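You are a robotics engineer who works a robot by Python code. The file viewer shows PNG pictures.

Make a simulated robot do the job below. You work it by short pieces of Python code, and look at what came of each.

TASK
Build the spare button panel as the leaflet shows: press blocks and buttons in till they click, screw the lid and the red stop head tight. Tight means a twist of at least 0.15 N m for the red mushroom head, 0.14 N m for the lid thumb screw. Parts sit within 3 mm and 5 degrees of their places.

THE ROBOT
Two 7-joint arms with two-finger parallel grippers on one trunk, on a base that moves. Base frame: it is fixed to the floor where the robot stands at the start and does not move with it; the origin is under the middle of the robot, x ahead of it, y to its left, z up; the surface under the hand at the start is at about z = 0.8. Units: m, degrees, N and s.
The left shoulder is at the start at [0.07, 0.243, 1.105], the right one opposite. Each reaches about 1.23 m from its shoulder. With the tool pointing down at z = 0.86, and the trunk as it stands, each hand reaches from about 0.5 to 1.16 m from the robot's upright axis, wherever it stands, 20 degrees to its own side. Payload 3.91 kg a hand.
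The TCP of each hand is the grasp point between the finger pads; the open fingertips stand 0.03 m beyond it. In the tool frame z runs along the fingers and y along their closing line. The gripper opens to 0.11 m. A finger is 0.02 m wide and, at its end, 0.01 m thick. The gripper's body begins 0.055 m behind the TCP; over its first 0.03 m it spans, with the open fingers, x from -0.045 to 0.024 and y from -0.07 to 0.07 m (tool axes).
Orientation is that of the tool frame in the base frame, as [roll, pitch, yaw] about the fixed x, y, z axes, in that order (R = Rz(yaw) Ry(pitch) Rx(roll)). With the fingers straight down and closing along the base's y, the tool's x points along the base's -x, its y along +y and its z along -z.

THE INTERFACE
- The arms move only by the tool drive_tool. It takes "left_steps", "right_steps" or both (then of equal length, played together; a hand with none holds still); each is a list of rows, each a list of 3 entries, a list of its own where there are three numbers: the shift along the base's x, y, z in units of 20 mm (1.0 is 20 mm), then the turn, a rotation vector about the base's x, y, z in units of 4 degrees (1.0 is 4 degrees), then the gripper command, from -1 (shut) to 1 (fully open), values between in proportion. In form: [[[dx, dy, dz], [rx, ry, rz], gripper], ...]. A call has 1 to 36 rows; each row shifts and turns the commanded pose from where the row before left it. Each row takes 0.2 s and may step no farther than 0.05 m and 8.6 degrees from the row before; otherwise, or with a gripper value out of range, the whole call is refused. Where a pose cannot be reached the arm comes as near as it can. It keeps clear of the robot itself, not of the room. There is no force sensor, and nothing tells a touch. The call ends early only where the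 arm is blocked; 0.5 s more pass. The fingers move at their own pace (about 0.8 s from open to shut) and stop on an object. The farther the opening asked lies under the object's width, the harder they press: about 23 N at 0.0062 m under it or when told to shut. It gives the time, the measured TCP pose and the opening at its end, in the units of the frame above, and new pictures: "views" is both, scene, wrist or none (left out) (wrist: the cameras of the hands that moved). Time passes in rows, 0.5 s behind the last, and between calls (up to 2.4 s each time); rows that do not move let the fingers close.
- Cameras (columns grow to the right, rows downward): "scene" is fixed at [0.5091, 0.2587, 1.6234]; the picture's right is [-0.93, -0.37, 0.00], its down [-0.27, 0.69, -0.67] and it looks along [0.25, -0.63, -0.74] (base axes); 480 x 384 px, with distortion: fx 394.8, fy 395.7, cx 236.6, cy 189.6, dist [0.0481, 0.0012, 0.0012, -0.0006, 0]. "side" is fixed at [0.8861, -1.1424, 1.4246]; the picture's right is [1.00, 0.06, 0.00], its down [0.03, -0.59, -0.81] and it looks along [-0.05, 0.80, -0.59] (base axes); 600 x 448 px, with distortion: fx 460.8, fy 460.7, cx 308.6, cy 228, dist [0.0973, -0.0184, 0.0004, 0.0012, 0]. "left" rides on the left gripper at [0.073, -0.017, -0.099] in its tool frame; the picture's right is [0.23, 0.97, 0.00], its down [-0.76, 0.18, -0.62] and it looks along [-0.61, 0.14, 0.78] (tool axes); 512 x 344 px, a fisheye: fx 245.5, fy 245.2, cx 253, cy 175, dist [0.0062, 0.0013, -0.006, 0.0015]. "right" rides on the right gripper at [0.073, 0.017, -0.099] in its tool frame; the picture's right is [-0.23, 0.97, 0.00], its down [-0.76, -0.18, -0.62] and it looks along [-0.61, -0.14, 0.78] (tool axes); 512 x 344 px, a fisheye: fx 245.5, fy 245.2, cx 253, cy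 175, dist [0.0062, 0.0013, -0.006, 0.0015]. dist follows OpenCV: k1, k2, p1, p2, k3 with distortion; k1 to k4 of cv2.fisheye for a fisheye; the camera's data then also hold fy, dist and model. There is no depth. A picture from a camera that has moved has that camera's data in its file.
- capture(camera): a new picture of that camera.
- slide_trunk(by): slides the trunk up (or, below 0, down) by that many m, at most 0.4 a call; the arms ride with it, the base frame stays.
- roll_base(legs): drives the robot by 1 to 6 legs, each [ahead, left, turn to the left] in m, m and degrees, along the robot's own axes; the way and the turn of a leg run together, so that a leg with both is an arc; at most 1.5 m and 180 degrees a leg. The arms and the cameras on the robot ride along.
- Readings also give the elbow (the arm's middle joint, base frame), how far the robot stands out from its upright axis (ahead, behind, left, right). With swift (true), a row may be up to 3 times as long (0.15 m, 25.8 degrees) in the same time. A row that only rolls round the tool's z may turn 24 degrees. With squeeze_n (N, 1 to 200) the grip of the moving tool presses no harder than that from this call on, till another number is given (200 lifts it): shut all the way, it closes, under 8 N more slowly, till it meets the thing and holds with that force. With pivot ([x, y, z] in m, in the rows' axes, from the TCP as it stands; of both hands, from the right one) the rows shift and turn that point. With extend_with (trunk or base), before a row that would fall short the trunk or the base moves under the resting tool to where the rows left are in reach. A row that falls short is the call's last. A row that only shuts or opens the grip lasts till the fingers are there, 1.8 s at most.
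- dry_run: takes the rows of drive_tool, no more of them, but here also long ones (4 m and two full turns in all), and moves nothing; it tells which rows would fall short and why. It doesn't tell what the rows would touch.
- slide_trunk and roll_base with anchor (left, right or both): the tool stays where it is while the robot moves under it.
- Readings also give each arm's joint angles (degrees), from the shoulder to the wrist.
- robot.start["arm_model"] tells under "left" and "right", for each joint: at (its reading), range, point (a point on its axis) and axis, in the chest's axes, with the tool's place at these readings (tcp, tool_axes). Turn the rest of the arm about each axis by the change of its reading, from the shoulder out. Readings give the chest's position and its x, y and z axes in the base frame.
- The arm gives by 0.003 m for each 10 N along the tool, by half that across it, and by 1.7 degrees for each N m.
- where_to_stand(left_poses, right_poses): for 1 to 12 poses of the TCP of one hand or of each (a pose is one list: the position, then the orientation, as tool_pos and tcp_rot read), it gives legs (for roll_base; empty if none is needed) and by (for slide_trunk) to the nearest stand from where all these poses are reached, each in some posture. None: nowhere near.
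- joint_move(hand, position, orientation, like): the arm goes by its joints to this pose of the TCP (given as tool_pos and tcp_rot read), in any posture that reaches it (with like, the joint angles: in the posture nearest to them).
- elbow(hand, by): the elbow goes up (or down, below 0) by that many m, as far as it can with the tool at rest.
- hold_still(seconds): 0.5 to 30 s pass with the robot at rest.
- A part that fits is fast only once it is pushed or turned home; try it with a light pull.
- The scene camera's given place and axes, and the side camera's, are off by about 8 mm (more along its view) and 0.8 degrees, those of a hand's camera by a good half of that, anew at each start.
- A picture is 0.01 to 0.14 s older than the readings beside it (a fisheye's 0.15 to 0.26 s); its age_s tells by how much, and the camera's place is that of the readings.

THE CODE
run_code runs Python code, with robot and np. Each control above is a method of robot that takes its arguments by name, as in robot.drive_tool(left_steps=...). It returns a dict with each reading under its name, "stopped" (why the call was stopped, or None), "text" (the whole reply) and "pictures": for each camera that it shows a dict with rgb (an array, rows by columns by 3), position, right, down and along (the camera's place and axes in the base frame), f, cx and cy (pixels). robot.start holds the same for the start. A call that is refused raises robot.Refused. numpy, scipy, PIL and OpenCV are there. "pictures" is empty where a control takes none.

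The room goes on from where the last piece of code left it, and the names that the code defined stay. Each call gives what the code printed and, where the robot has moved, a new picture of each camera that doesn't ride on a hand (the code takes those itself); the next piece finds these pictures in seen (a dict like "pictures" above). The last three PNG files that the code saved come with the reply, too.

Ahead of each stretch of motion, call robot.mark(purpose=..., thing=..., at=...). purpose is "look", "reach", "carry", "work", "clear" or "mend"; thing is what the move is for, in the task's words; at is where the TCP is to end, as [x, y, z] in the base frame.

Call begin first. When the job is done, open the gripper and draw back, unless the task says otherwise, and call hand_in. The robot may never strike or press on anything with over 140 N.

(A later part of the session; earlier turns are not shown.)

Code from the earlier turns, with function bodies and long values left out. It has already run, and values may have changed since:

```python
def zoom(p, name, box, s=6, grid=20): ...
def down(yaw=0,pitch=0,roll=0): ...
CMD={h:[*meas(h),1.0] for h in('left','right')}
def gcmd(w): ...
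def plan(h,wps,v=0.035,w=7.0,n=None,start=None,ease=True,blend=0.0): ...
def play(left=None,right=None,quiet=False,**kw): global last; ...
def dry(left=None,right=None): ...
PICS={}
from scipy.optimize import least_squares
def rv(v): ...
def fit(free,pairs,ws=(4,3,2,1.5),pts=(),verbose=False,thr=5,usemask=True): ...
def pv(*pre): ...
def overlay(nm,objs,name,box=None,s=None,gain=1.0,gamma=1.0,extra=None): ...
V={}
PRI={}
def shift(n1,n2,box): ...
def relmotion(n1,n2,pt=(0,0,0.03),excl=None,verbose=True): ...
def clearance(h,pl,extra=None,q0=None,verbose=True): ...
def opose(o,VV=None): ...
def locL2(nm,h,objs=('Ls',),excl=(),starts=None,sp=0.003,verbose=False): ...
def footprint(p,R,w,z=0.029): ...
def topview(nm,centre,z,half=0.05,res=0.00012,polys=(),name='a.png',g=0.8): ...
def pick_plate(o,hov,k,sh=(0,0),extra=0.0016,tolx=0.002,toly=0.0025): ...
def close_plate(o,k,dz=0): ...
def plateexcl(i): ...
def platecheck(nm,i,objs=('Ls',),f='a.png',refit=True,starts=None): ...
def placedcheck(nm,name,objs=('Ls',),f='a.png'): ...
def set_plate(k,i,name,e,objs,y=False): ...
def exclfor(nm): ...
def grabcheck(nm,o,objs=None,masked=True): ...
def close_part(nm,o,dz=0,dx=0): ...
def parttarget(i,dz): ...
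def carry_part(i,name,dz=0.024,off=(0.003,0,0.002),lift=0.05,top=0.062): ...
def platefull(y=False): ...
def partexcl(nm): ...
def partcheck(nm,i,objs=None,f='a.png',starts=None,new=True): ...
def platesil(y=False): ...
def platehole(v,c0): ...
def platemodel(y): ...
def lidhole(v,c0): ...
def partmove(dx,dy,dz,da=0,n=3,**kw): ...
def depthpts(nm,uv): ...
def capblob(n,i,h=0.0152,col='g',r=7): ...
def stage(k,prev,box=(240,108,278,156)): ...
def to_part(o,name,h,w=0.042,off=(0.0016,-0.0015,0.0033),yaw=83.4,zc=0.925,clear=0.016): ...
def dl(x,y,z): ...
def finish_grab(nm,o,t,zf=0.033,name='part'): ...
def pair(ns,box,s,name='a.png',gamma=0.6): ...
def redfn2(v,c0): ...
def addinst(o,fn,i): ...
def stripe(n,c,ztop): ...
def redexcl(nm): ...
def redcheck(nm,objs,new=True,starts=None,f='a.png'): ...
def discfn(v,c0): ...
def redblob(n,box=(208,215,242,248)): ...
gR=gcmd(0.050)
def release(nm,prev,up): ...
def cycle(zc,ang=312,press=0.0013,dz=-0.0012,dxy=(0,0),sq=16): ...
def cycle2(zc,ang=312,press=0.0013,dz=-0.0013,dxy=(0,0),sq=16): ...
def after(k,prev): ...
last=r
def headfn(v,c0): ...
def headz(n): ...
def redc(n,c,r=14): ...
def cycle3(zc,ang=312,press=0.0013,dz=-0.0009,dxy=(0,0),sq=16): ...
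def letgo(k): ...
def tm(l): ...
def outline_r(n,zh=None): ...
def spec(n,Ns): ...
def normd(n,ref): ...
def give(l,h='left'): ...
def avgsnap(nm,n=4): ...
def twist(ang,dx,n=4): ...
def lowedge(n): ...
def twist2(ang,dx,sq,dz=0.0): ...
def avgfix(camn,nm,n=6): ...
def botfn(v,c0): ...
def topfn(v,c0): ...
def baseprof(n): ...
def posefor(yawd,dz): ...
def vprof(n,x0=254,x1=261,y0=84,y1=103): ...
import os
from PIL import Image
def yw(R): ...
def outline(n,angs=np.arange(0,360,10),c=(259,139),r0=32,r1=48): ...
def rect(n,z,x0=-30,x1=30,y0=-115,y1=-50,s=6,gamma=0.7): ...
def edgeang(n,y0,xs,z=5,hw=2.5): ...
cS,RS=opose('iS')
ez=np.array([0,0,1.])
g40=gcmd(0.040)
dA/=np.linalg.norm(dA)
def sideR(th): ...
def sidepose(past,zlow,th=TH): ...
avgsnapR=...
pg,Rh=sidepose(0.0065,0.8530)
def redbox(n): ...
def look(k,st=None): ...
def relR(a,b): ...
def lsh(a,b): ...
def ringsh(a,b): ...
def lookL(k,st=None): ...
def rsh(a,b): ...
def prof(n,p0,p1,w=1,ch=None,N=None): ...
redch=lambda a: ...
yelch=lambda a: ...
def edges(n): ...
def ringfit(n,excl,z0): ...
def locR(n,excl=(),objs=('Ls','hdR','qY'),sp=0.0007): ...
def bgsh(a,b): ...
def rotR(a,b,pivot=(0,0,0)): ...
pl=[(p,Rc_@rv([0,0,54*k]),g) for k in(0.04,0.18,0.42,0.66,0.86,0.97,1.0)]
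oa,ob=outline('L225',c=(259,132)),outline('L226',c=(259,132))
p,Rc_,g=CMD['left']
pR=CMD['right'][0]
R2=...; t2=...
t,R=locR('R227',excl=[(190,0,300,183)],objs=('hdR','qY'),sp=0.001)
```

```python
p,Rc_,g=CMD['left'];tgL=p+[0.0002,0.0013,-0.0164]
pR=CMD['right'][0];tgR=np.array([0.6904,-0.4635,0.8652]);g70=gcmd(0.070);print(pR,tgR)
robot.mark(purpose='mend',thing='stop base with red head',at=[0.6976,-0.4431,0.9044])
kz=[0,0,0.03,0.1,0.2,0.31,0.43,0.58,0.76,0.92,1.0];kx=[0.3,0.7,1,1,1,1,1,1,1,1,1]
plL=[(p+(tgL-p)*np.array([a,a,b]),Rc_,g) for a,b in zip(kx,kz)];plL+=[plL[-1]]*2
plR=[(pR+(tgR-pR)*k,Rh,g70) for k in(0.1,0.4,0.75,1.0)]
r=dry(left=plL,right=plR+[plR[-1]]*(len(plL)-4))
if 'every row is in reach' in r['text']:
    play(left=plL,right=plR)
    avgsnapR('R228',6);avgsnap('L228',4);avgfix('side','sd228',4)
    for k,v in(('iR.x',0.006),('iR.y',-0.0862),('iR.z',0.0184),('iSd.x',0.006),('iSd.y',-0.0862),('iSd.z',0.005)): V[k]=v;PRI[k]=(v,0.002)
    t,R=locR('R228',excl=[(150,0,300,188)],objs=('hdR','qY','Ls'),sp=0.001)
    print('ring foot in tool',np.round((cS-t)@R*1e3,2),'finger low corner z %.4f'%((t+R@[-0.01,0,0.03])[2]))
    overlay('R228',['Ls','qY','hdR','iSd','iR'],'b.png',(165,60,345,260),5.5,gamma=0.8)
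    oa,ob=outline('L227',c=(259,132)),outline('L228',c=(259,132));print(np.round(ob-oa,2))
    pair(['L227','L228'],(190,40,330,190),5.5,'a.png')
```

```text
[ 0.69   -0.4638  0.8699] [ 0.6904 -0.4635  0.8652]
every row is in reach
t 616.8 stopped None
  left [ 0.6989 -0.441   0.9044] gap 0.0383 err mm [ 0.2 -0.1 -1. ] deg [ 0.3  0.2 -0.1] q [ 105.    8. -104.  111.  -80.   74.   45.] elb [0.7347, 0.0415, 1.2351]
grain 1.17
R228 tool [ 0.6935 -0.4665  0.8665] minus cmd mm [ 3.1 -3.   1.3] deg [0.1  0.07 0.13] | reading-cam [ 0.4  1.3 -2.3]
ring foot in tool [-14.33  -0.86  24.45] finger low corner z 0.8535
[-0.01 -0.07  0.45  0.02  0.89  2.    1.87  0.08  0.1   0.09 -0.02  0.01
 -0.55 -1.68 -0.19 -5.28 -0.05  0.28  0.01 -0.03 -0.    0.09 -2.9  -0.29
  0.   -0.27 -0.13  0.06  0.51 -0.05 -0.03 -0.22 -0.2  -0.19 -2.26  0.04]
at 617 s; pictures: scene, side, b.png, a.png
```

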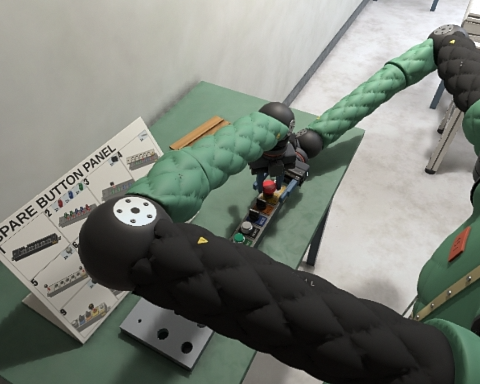

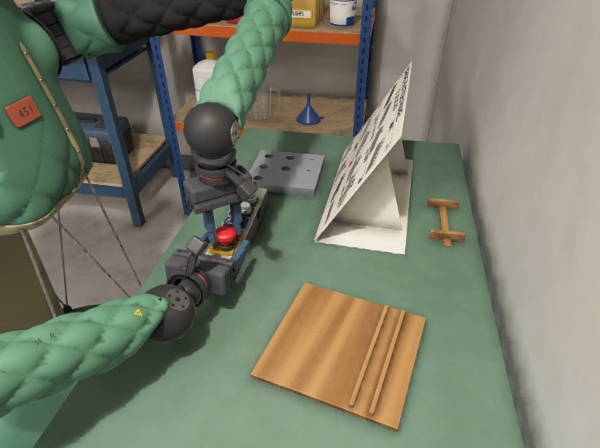

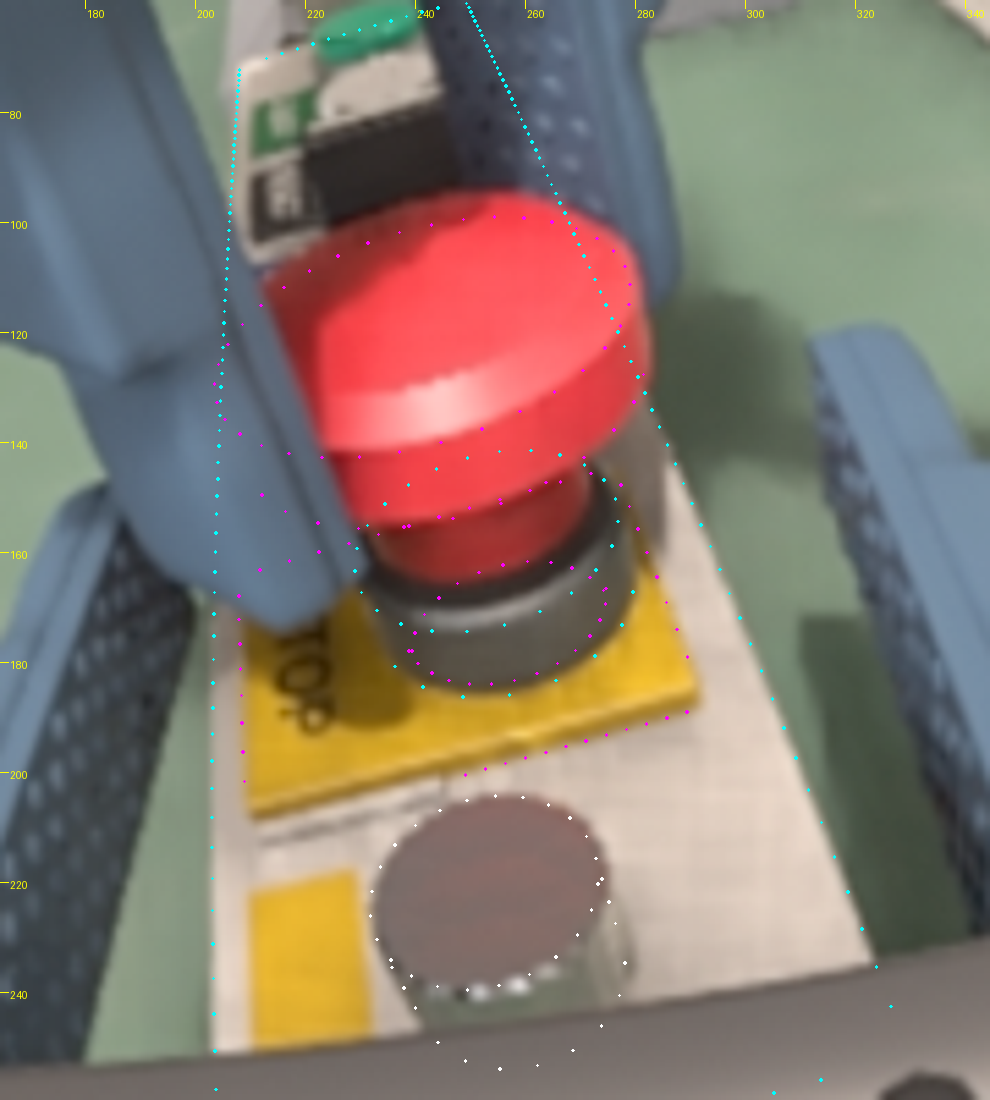

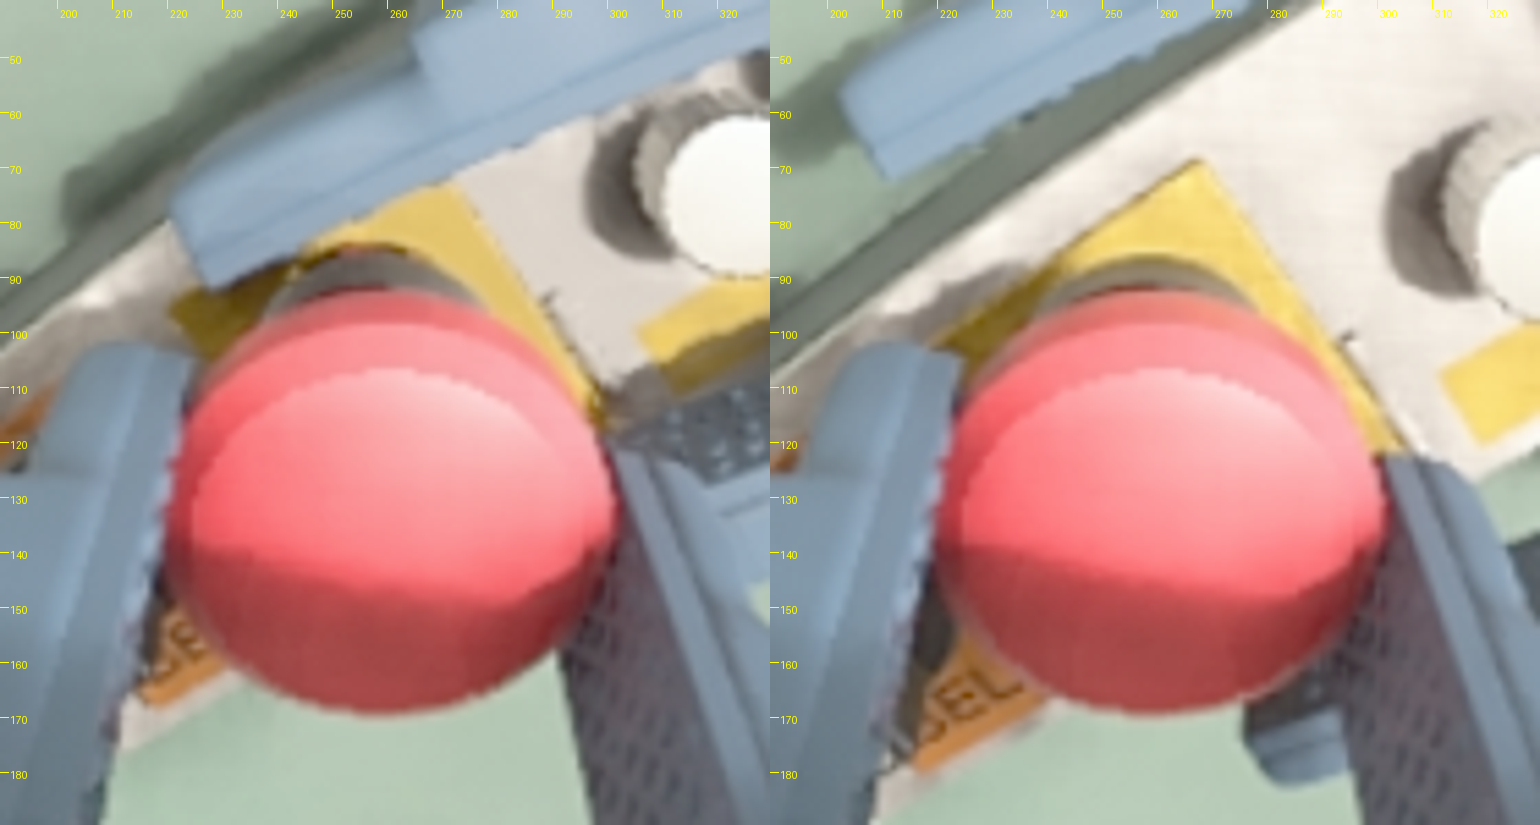

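```python
p,Rc_,g=CMD['left'];up=p+[0,0,0.045]
robot.mark(purpose='clear',thing='red mushroom head',at=[float(x) for x in up])
play(left=[(p,Rc_,gR)],quiet=True)
plL=plan('left',[(up,Rc_,gR)],n=6)
pR=CMD['right'][0];tgR=pR-Rh[:,1]*0.0005
plR=[(pR,Rh,g70)]*3+[(tgR,Rh,gcmd(0.036))]*6
play(left=plL,right=plR,quiet=True)
avgsnapR('R229',6);avgsnap('L229',4)
t,R=locL2('R229','right',objs=['Ls','qY','hdR','iSd','iR'],excl=[(150,0,215,100)],starts=[(dx,dy,dz) for dx in(0,0.002) for dy in(-0.002,0) for dz in(-0.001,0.001)])
PICS['R229']['excl']=[];fit(['iSd.x','iSd.y'],[('R229','iSd')],ws=(2,1.5),thr=2);pv('iSd')
print('ring foot in tool',np.round((opose('iSd')[0]-t)@R*1e3,2),'finger low corner z %.4f'%((t+R@[-0.01,0,0.03])[2]),last['right_finger_gap'])
overlay('R229',['Ls','qY','hdR','iSd','iR'],'a.png',(185,80,335,260),6,gamma=0.8)
zoom(np.clip(255*(PICS['L229']['f32']/255)**0.8,0,255),'b.png',(150,0,380,190),5,10)
```

```text
grain 2.39
[(105, 182, [692.2, -465.2, 864.9]), (105, 181, [692.2, -465.1, 864.8]), (104, 181, [692.1, -465.0, 864.7])]
R229 tool [ 0.6922 -0.4652  0.8649] minus cmd mm [ 2.3 -1.9 -0.3] deg [0.24 0.12 0.03] | reading-cam [ 0.6  0.4 -1.1]
iSd x=5.93(0.08) y=-86.03(0.09) z=5.00(0.09) c=0.00(0.00)
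ring foot in tool [-12.86   0.55  23.46] finger low corner z 0.8519 0.0363
at 620 s; pictures: scene, side, a.png, b.png
```

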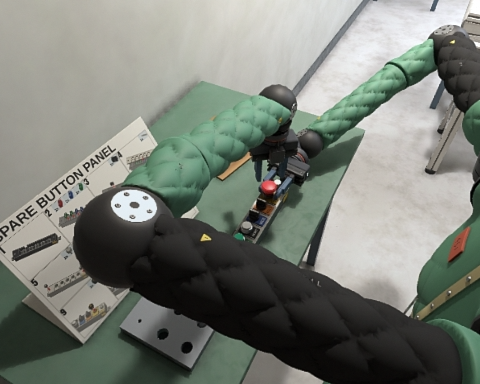

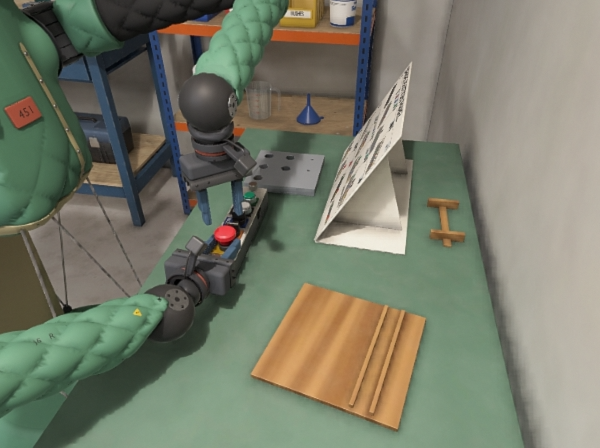

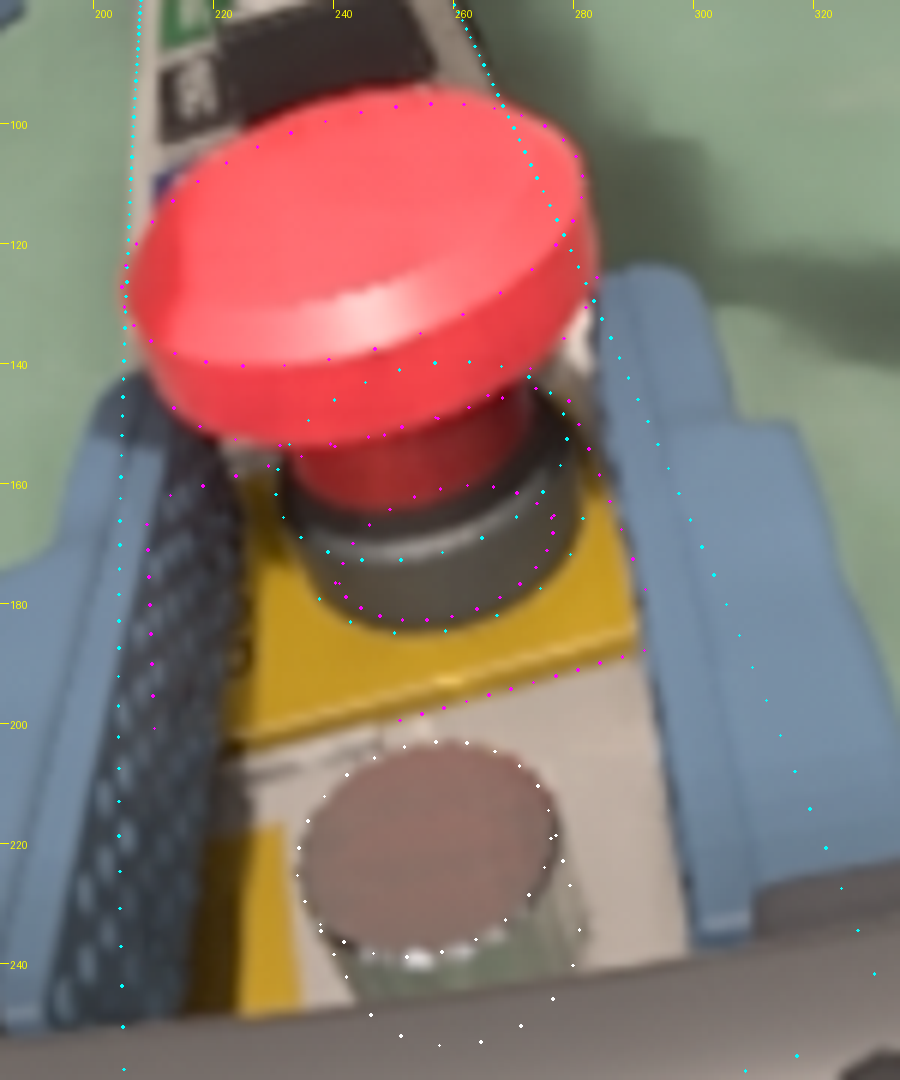

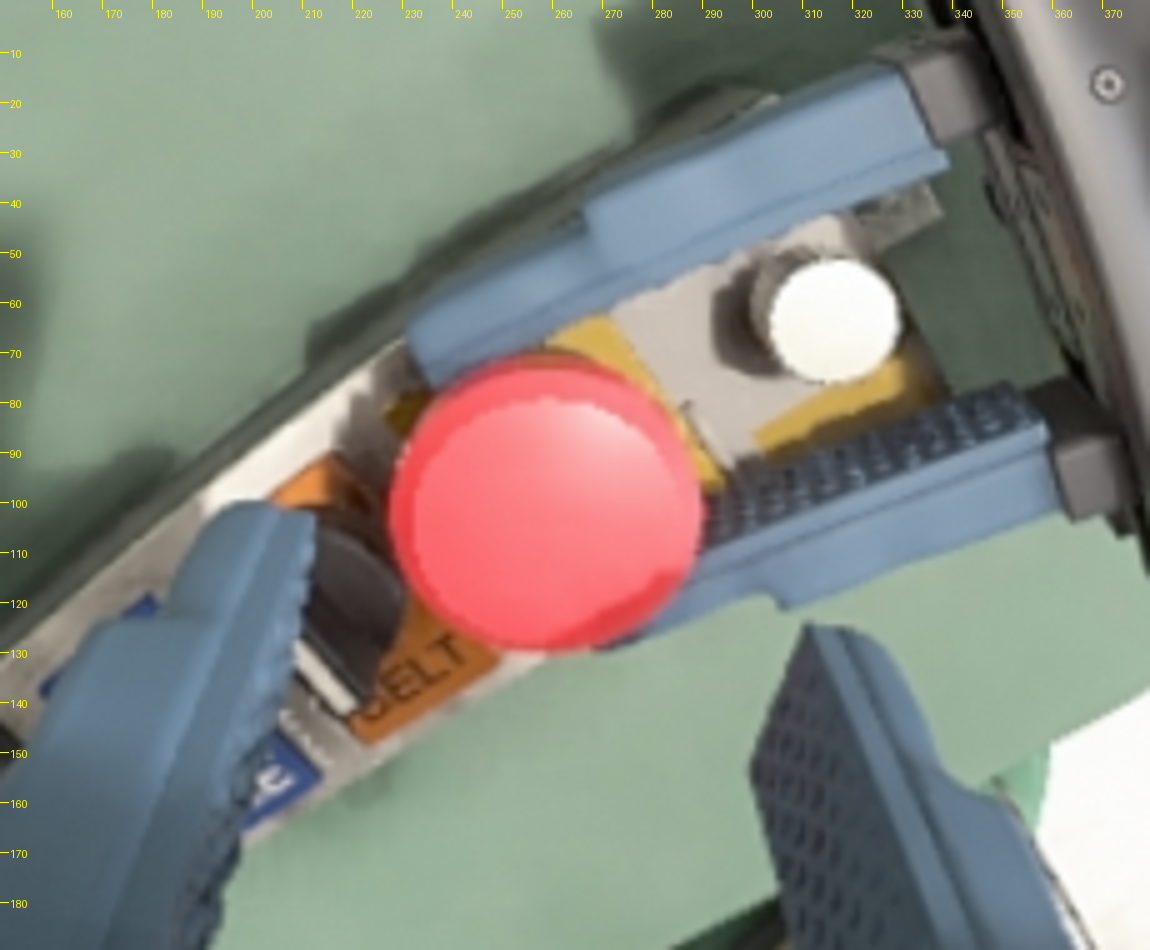

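```python
pR0=CMD['right'][0]+Rh[:,1]*0.0006+[0,0,0.0003]
robot.mark(purpose='work',thing='stop base',at=[0.693,-0.4651,0.864])
pl=[(pR0,Rh,gcmd(0.036)),(pR0,Rh,-1),(pR0,Rh,-1)]+[(pR0+[0,0,-z],Rh,-1) for z in(0.001,0.003,0.0055,0.0077,0.009)]
play(right=pl+[pl[-1]]*2,quiet=True,squeeze_n=200)
look(230)
rotR('R229','R230')
def lsh2(a,b): print('left picture: head',shift(a,b,(226,92,275,133)),'screw',shift(a,b,(300,52,332,80)),'belt',shift(a,b,(214,118,252,150)))
lsh2('L229','L230');ringsh('R229','R230')
pair(['R229','R230'],(195,90,320,250),6,'b.png',gamma=0.7);os.remove('a.png')
```

```text
grain 1.32
[(46, 111, [692.5, -466.6, 863.5]), (35, 113, [692.9, -466.0, 862.7]), (32, 80, [693.4, -466.8, 859.0])]
R230 tool [ 0.6925 -0.4666  0.8635] minus cmd mm [ 2. -3.  7.] deg [ 0.65 -0.3   0.02] | reading-cam [-0.2  1.6 -2.2]
read-cmd [ 1.8 -1.5  4.8] deg [ 0.18  0.7  -0.17] gap 0.0273
ring foot in tool [-11.59   0.02  24.29] finger low corner z 0.8508
R229 R230 TCP shift in tool mm [-2.75  0.39  0.22] turn (base) deg [ 0.606 -0.49   0.004] n 186 med 0.115
left picture: head (0.99, array([ 0.0189, -0.7963], dtype=float32)) screw (0.9387, array([-0.0635, -0.8623], dtype=float32)) belt (0.9936, array([-0.1088,  0.0102], dtype=float32))
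right picture: ring (0.9893, array([-2.5962, -1.8983], dtype=float32)) cap (0.934, array([-1.2784, -3.4536], dtype=float32)) screw (0.9008, array([-2.6889, -4.0195], dtype=float32))
at 622 s; pictures: scene, side, b.png
```

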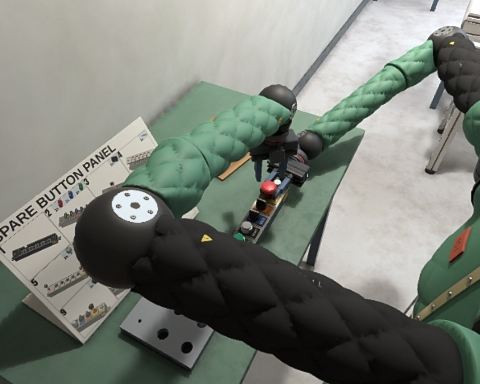

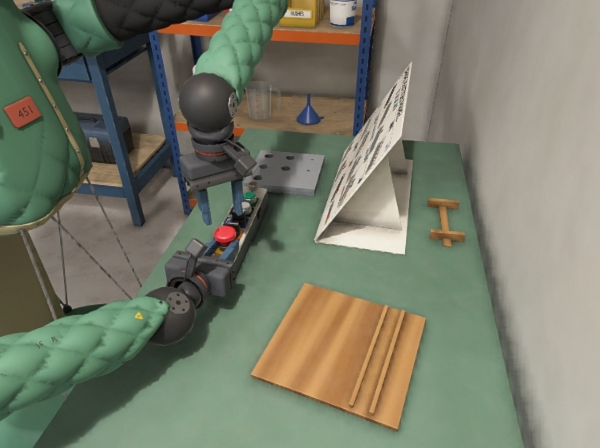

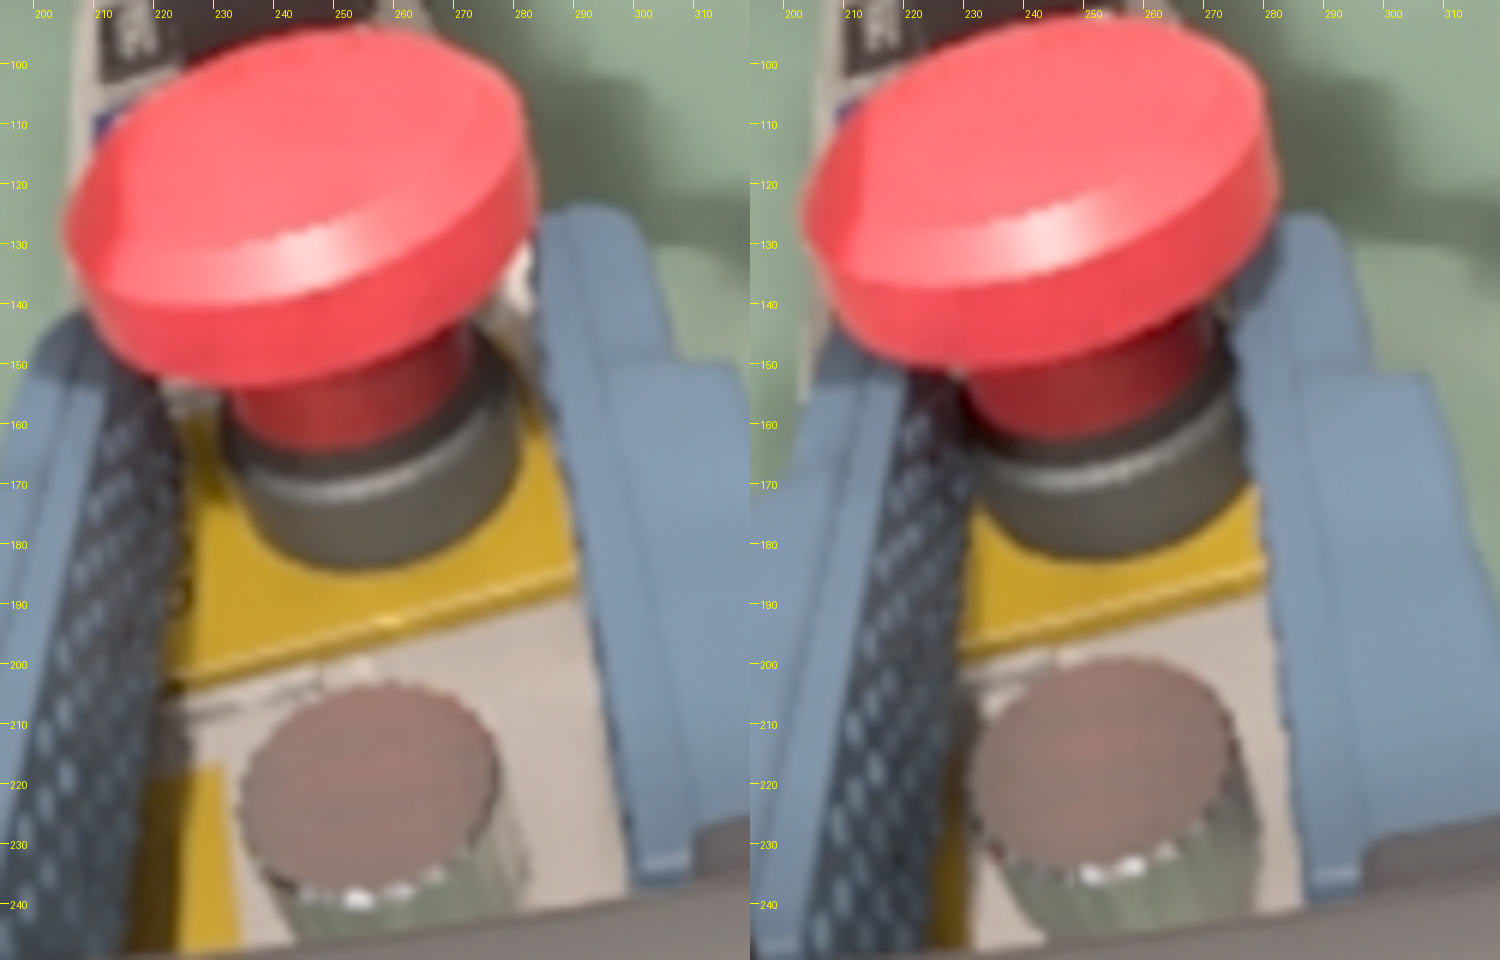

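```python
robot.mark(purpose='work',thing='stop base',at=[0.693,-0.4651,0.866])
pl=[(pR0+[0,0,-z],Rh,-1) for z in(0.0075,0.005,0.0035)]
play(right=pl,quiet=True)
pl=[(pR0+[0,0,z],Rh,-1) for z in(-0.0035,-0.003,-0.002,-0.0007,0.0006,0.0015,0.002)]
play(right=pl+[pl[-1]]*2,quiet=True,squeeze_n=3.5)
look(231)
rotR('R230','R231');lsh2('L230','L231');lsh2('L229','L231');ringsh('R230','R231')
pair(['R230','R231'],(195,90,320,250),6,'b.png',gamma=0.7);pair(['L230','L231'],(205,45,340,155),5.6,'a.png',gamma=0.8)
```

```text
grain 5.12
[(53, 113, [692.9, -465.9, 867.5]), (53, 113, [692.8, -466.0, 867.6]), (53, 115, [692.8, -466.3, 867.8])]
R231 tool [ 0.6929 -0.4659  0.8675] minus cmd mm [ 2.4 -2.3  0. ] deg [-0.04  0.15  0.2 ] | reading-cam [-0.6  0.1 -0.9]
read-cmd [ 1.8 -2.3 -0.9] deg [0.2  0.   0.17] gap 0.0285
ring foot in tool [-15.35  -0.11  24.09] finger low corner z 0.8544
R230 R231 TCP shift in tool mm [ 4.43  0.14 -0.68] turn (base) deg [-0.856  0.542  0.046] n 171 med 0.173
left picture: head (0.9879, array([ 0.0557, -0.1747], dtype=float32)) screw (0.988, array([-0.1344,  0.3821], dtype=float32)) belt (0.9708, array([ 0.3474, -0.3328], dtype=float32))
left picture: head (0.9886, array([ 0.1273, -0.9832], dtype=float32)) screw (0.9373, array([-0.1723, -0.4504], dtype=float32)) belt (0.976, array([ 0.2683, -0.3119], dtype=float32))
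right picture: ring (0.974, array([2.8567, 4.6037], dtype=float32)) cap (0.9761, array([2.8088, 7.3673], dtype=float32)) screw (0.9199, array([2.8127, 5.8606], dtype=float32))
at 625 s; pictures: scene, side, b.png, a.png
```

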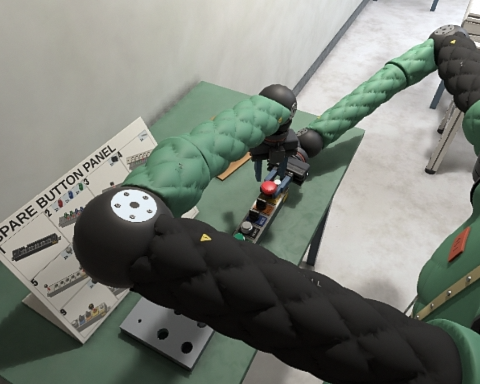

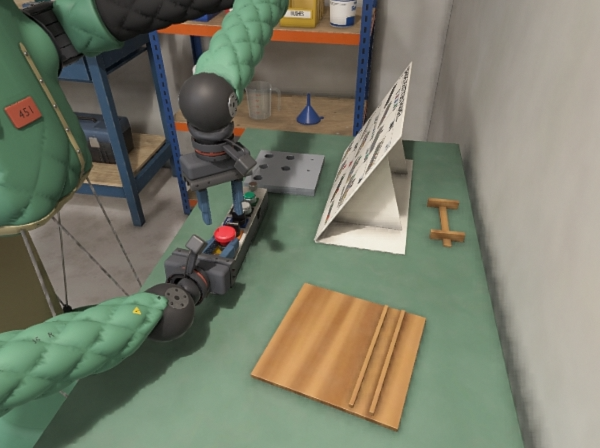

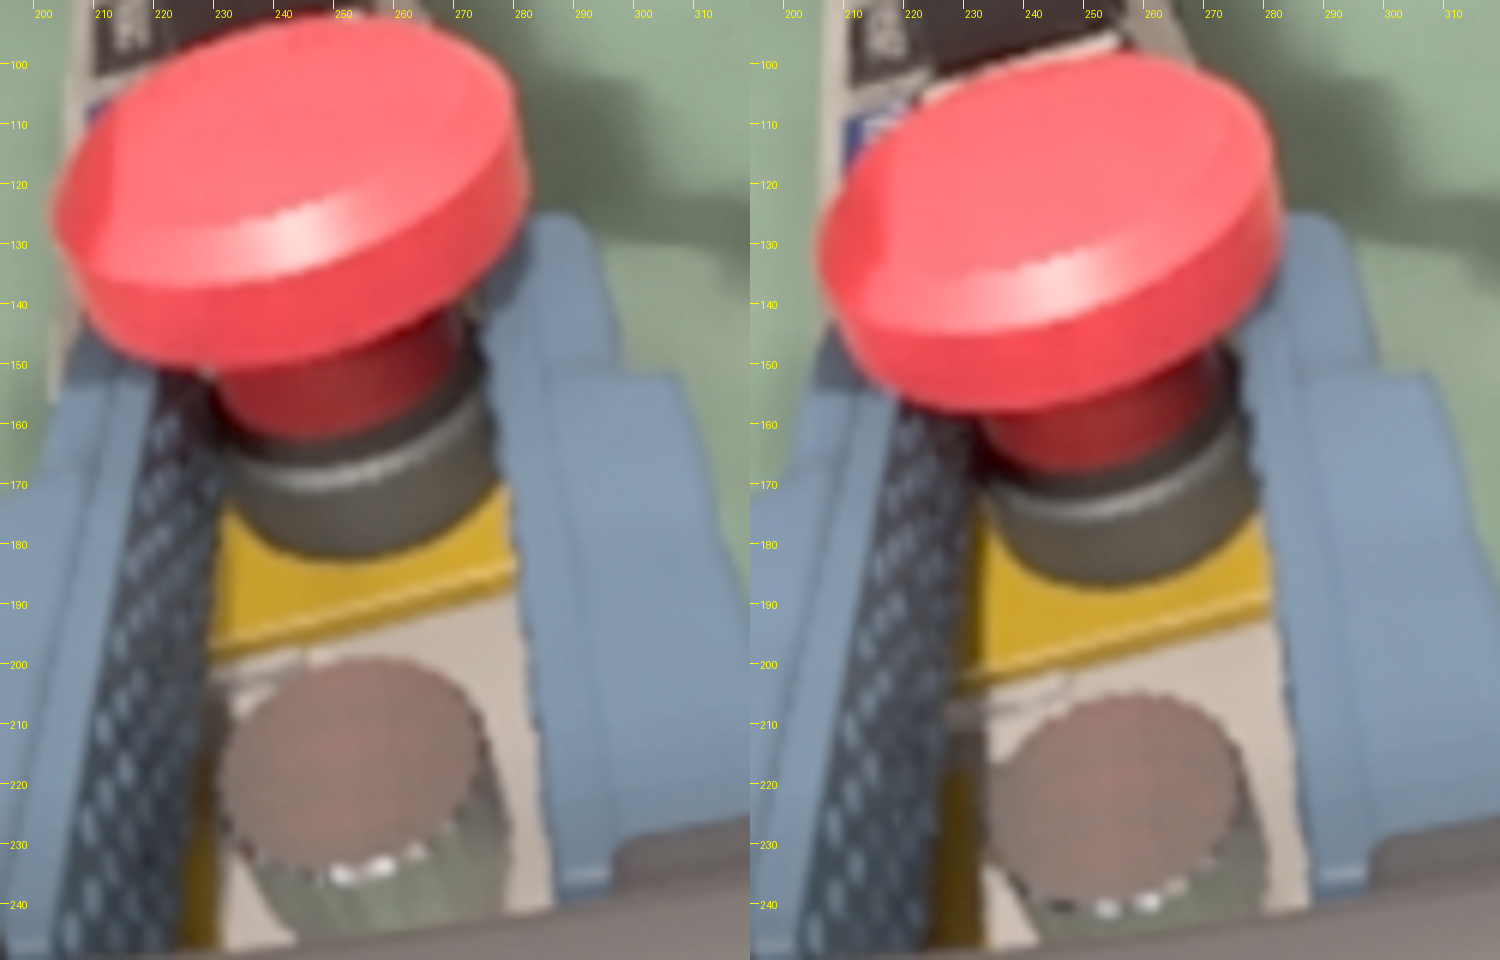

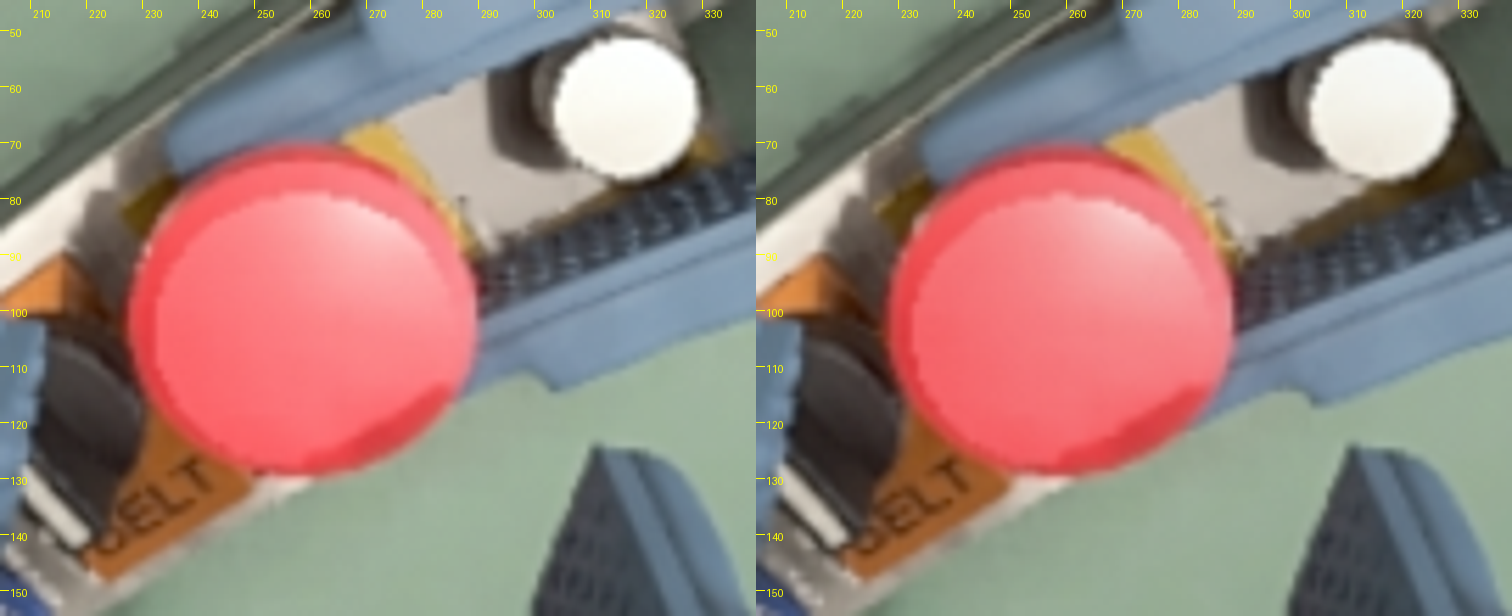

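```python
p,Rc_,g=CMD['right']
robot.mark(purpose='clear',thing='stop base',at=[0.693,-0.466,0.868])
play(right=[(p,Rh,gcmd(0.044))],quiet=True,squeeze_n=200)
avgsnapR('R232',6);avgsnap('L232',4);print(last['right_tool_pos'],last['right_finger_gap'],PICS['R231']['tp'])
rotR('R231','R232');ringsh('R231','R232');lsh2('L231','L232')
pair(['R231','R232'],(195,90,320,250),6,'b.png',gamma=0.7)
```

```text
grain 2.69
[0.6945, -0.4654, 0.8672] 0.0441 [ 0.6923 -0.4658  0.8666]
R231 R232 TCP shift in tool mm [ 1.37  0.05 -0.25] turn (base) deg [-0.049  0.024 -0.431] n 172 med 0.134
right picture: ring (0.9803, array([-0.3277,  1.7711], dtype=float32)) cap (0.9565, array([0.5365, 2.2032], dtype=float32)) screw (0.913, array([0.9579, 1.7725], dtype=float32))
left picture: head (0.9575, array([-0.7472, -0.0244], dtype=float32)) screw (0.931, array([0.1018, 0.3754], dtype=float32)) belt (0.9976, array([ 0.0254, -0.1023], dtype=float32))
at 625 s; pictures: scene, side, b.png
```

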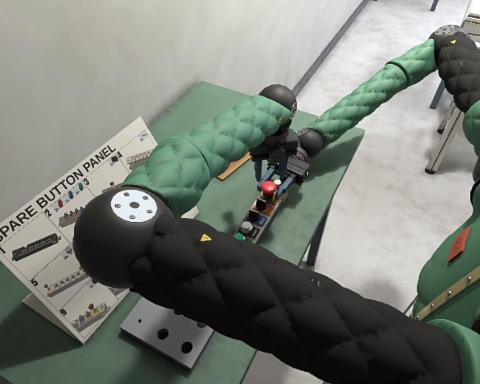

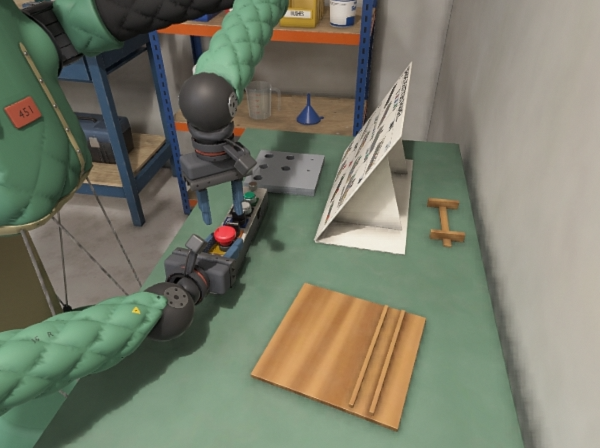

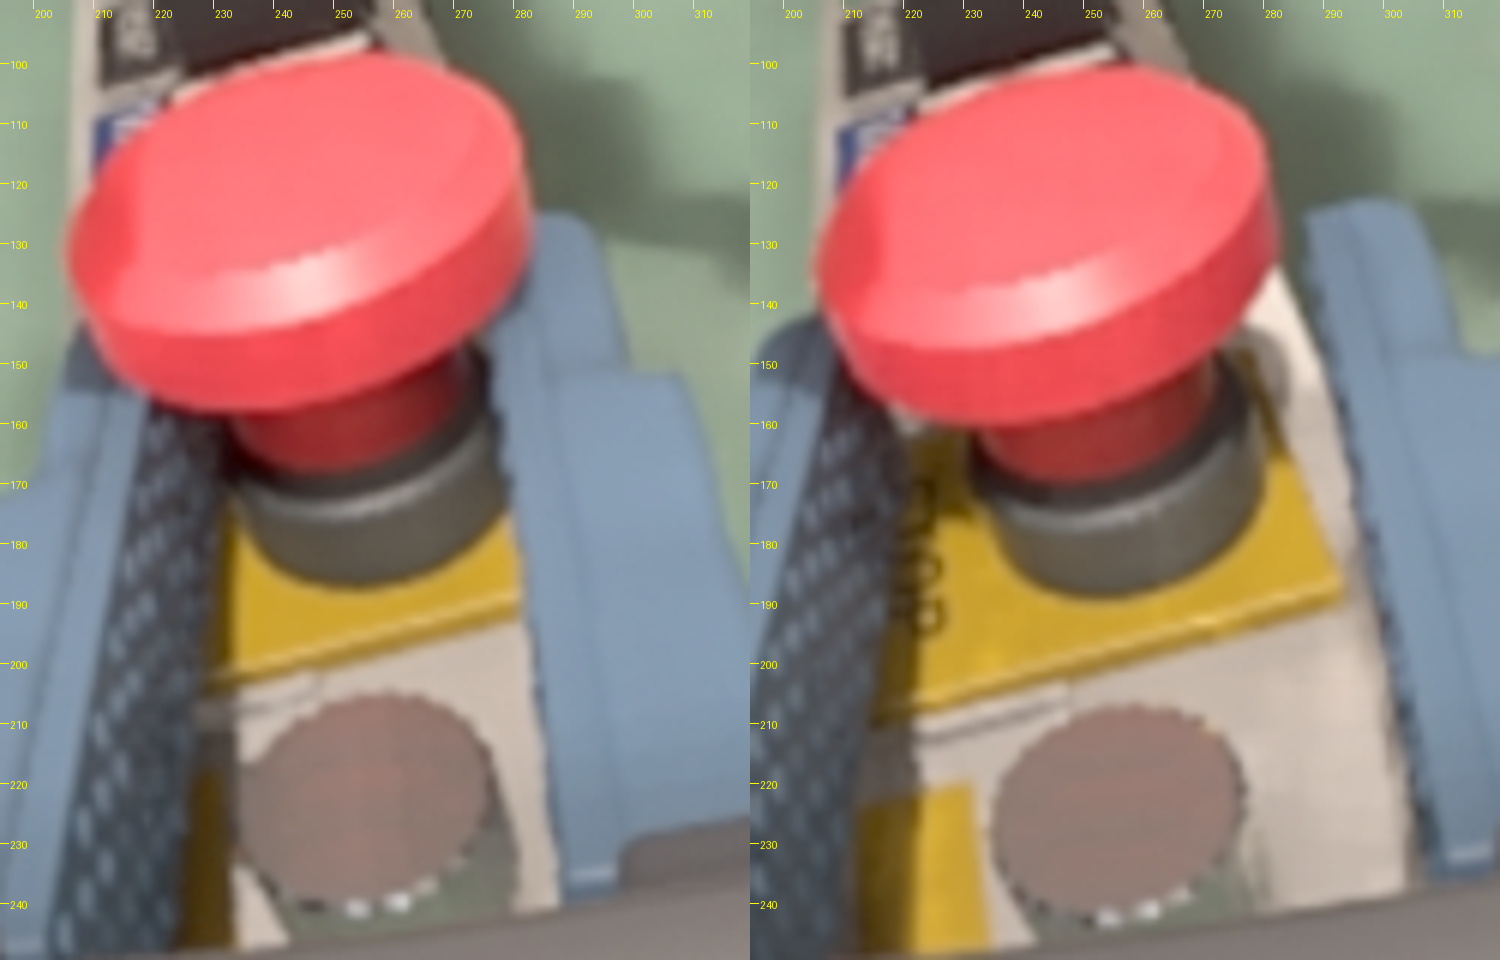

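```python
def circfit(n,c,angs,r0,r1):
    o=outline(n,angs=angs,c=c,r0=r0,r1=r1);return o
angs=np.array([95,105,115,125,135,145,155,195,205,215,225,235,245,255,265,275,345,355,5,15,65,75,85])
ref=None
for n in('L229','L230','L231','L232'):
    o=circfit(n,(259,100),angs,24,37)
    if ref is None: ref=o;continue
    A=np.c_[np.cos(np.radians(angs)),np.sin(np.radians(angs))]
    s=least_squares(lambda x:A@x-(o-ref),[0,0],loss='cauchy',f_scale=0.1)
    print(n,'head',np.round(s.x,2),'static',np.round(shift('L229',n,(120,120,160,170))[1],2),np.round(shift('L229',n,(214,128,250,150))[1],2),np.round(shift('L229',n,(330,130,400,200))[1],2))
for n in('R229','R232'):
    t,R=locL2(n,'right',objs=['Ls','qY','hdR'],excl=[(195,85,290,190)],starts=[(dx,dy,dz) for dx in(0,0.002) for dy in(-0.002,0) for dz in(-0.001,0.001)])
    PICS[n]['excl']=[]
    for k,v in(('iR.x',0.006),('iR.y',-0.0862),('iR.z',0.0184),('iSd.x',0.006),('iSd.y',-0.0862),('iSd.z',0.005)): V[k]=v;PRI[k]=(v,0.002)
    fit(['iR.x','iR.z'],[(n,'iR')],ws=(3,2,1.5),thr=2,usemask=False);pv('iR');fit(['iSd.x','iSd.z'],[(n,'iSd')],ws=(2,1.5),thr=2);pv('iSd')
overlay('R232',['Ls','qY','hdR','iSd','iR'],'a.png',(185,80,335,260),6,gamma=0.8)
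```

```text
L230 head [ 0.06 -0.2 ] static [-0.14 -0.09] [-0.1   0.03] [0.02 0.05]
L231 head [ 0.33 -0.67] static [0.15 0.08] [ 0.34 -0.36] [ 0.   -0.17]
L232 head [ 0.46 -0.35] static [0.15 0.14] [ 0.35 -0.45] [-0.06 -0.14]
[(62, 88, [692.3, -466.0, 865.9]), (62, 88, [692.3, -466.0, 865.9]), (59, 87, [692.5, -465.7, 865.7])]
R229 tool [ 0.6923 -0.466   0.8659] minus cmd mm [ 2.3 -2.6  0.7] deg [0.16 0.19 0.11] | reading-cam [ 0.5  1.2 -2.1]
iR x=6.18(0.06) y=-86.20(0.06) z=18.91(0.05) c=0.00(0.00)
iSd x=5.97(0.08) y=-86.20(0.09) z=5.46(0.09) c=0.00(0.00)
[(56, 84, [693.3, -466.2, 868.7]), (54, 82, [693.1, -466.3, 868.7]), (54, 84, [693.0, -466.4, 868.8])]
R232 tool [ 0.6933 -0.4662  0.8687] minus cmd mm [ 2.8 -2.6  1.2] deg [-0.05  0.25 -0.23] | reading-cam [ 1.2  0.8 -1.5]
iR x=6.00(0.06) y=-86.20(0.06) z=17.93(0.06) c=0.00(0.00)
iSd x=5.83(0.08) y=-86.20(0.09) z=4.65(0.09) c=0.00(0.00)
at 625 s; pictures: a.png
```

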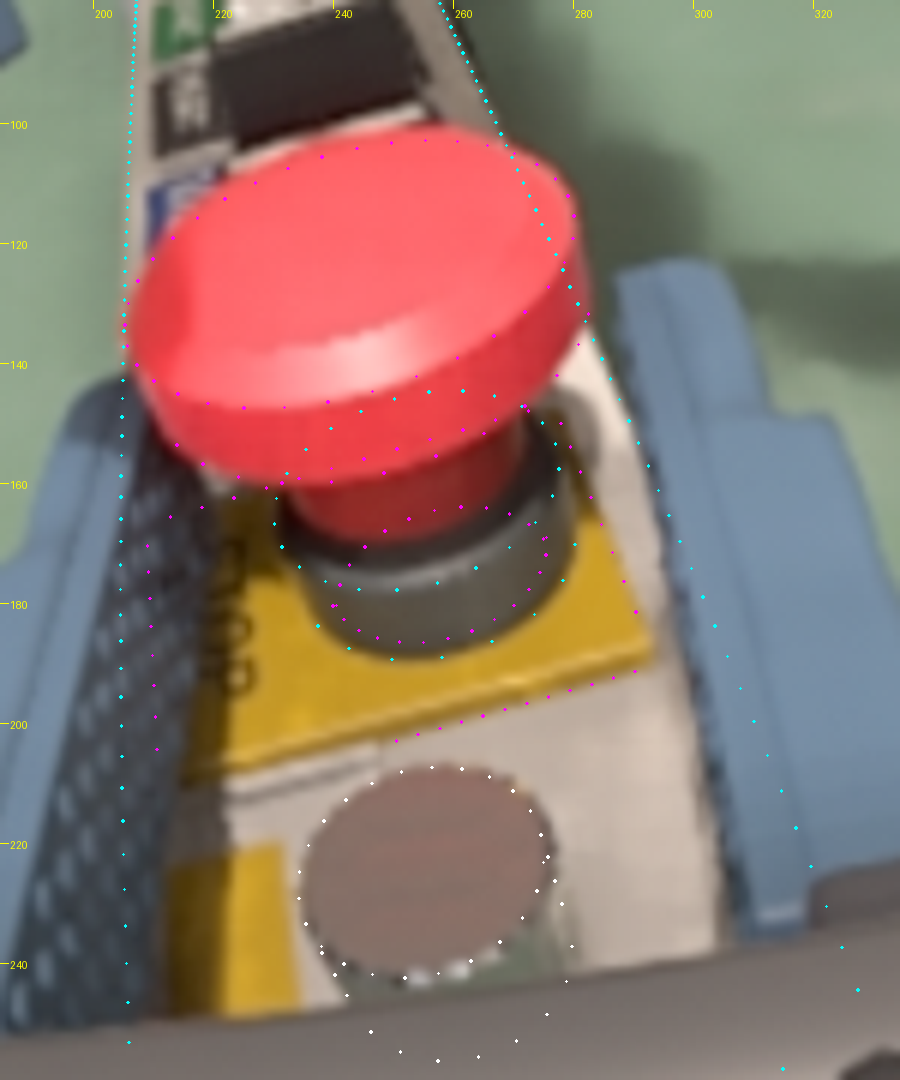

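```python
pR=CMD['right'][0];g44=gcmd(0.044)
endR=pR-dA*0.13+ez*0.085
plR=plan('right',[(pR-dA*0.035+ez*0.002,Rh,g44),(pR-dA*0.07+ez*0.025,sideR(9),0.2),(endR,sideR(20),1.0)],n=12,blend=0.25)
pL=CMD['left'][0];endL=np.array([0.706,-0.365,1.0])
plL=plan('left',[(endL,down(174),1.0)],n=11)
clearance('left',plL)
plL+=[plL[-1]]*3;plR+=[plR[-1]]*2
r=dry(left=plL,right=plR)
print(np.round([(p_-pR)@np.c_[dA,ez]*1e3 for p_,R_,g_ in plR],1).tolist())
if 'every row is in reach' in r['text']:
    robot.mark(purpose='clear',thing='button panel',at=[float(x) for x in endL])
    play(left=plL,right=plR)
    avgsnap('L233',6);avgsnapR('R233',6);avgfix('side','sd233',6);avgfix('scene','sc233',6)
    Image.fromarray(PICS['L233']['rgb']).resize((1536,1032),Image.LANCZOS).save('a.png')
    Image.fromarray(PICS['R233']['rgb']).resize((1536,1032),Image.LANCZOS).save('b.png')
```

```text
min hand-leaflet 0.170 hand-wall 0.409 forearm axis-leaflet 0.324 lowest 0.922 elbow z 1.264 ikerr 0.0000 [ 115.   17. -104.  116.  -70.   74.   87.]
every row is in reach
[[-5.4, 0.3], [-16.2, 0.9], [-32.1, 2.5], [-46.3, 9.4], [-59.8, 18.3], [-72.7, 27.9], [-84.2, 39.2], [-95.7, 50.7], [-107.1, 62.1], [-118.6, 73.6], [-126.2, 81.2], [-130.0, 85.0], [-130.0, 85.0], [-130.0, 85.0]]
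t 628.5 stopped None
  left [ 0.7064 -0.3659  0.9978] gap 0.1103 err mm [ 0.4 -0.9 -2.2] deg [-0.2  0.1 -0.2] q [ 114.   17. -104.  116.  -71.   74.   88.] elb [0.6949, 0.1267, 1.3148]
grain 6.14
at 628 s; pictures: scene, side, a.png, b.png
```

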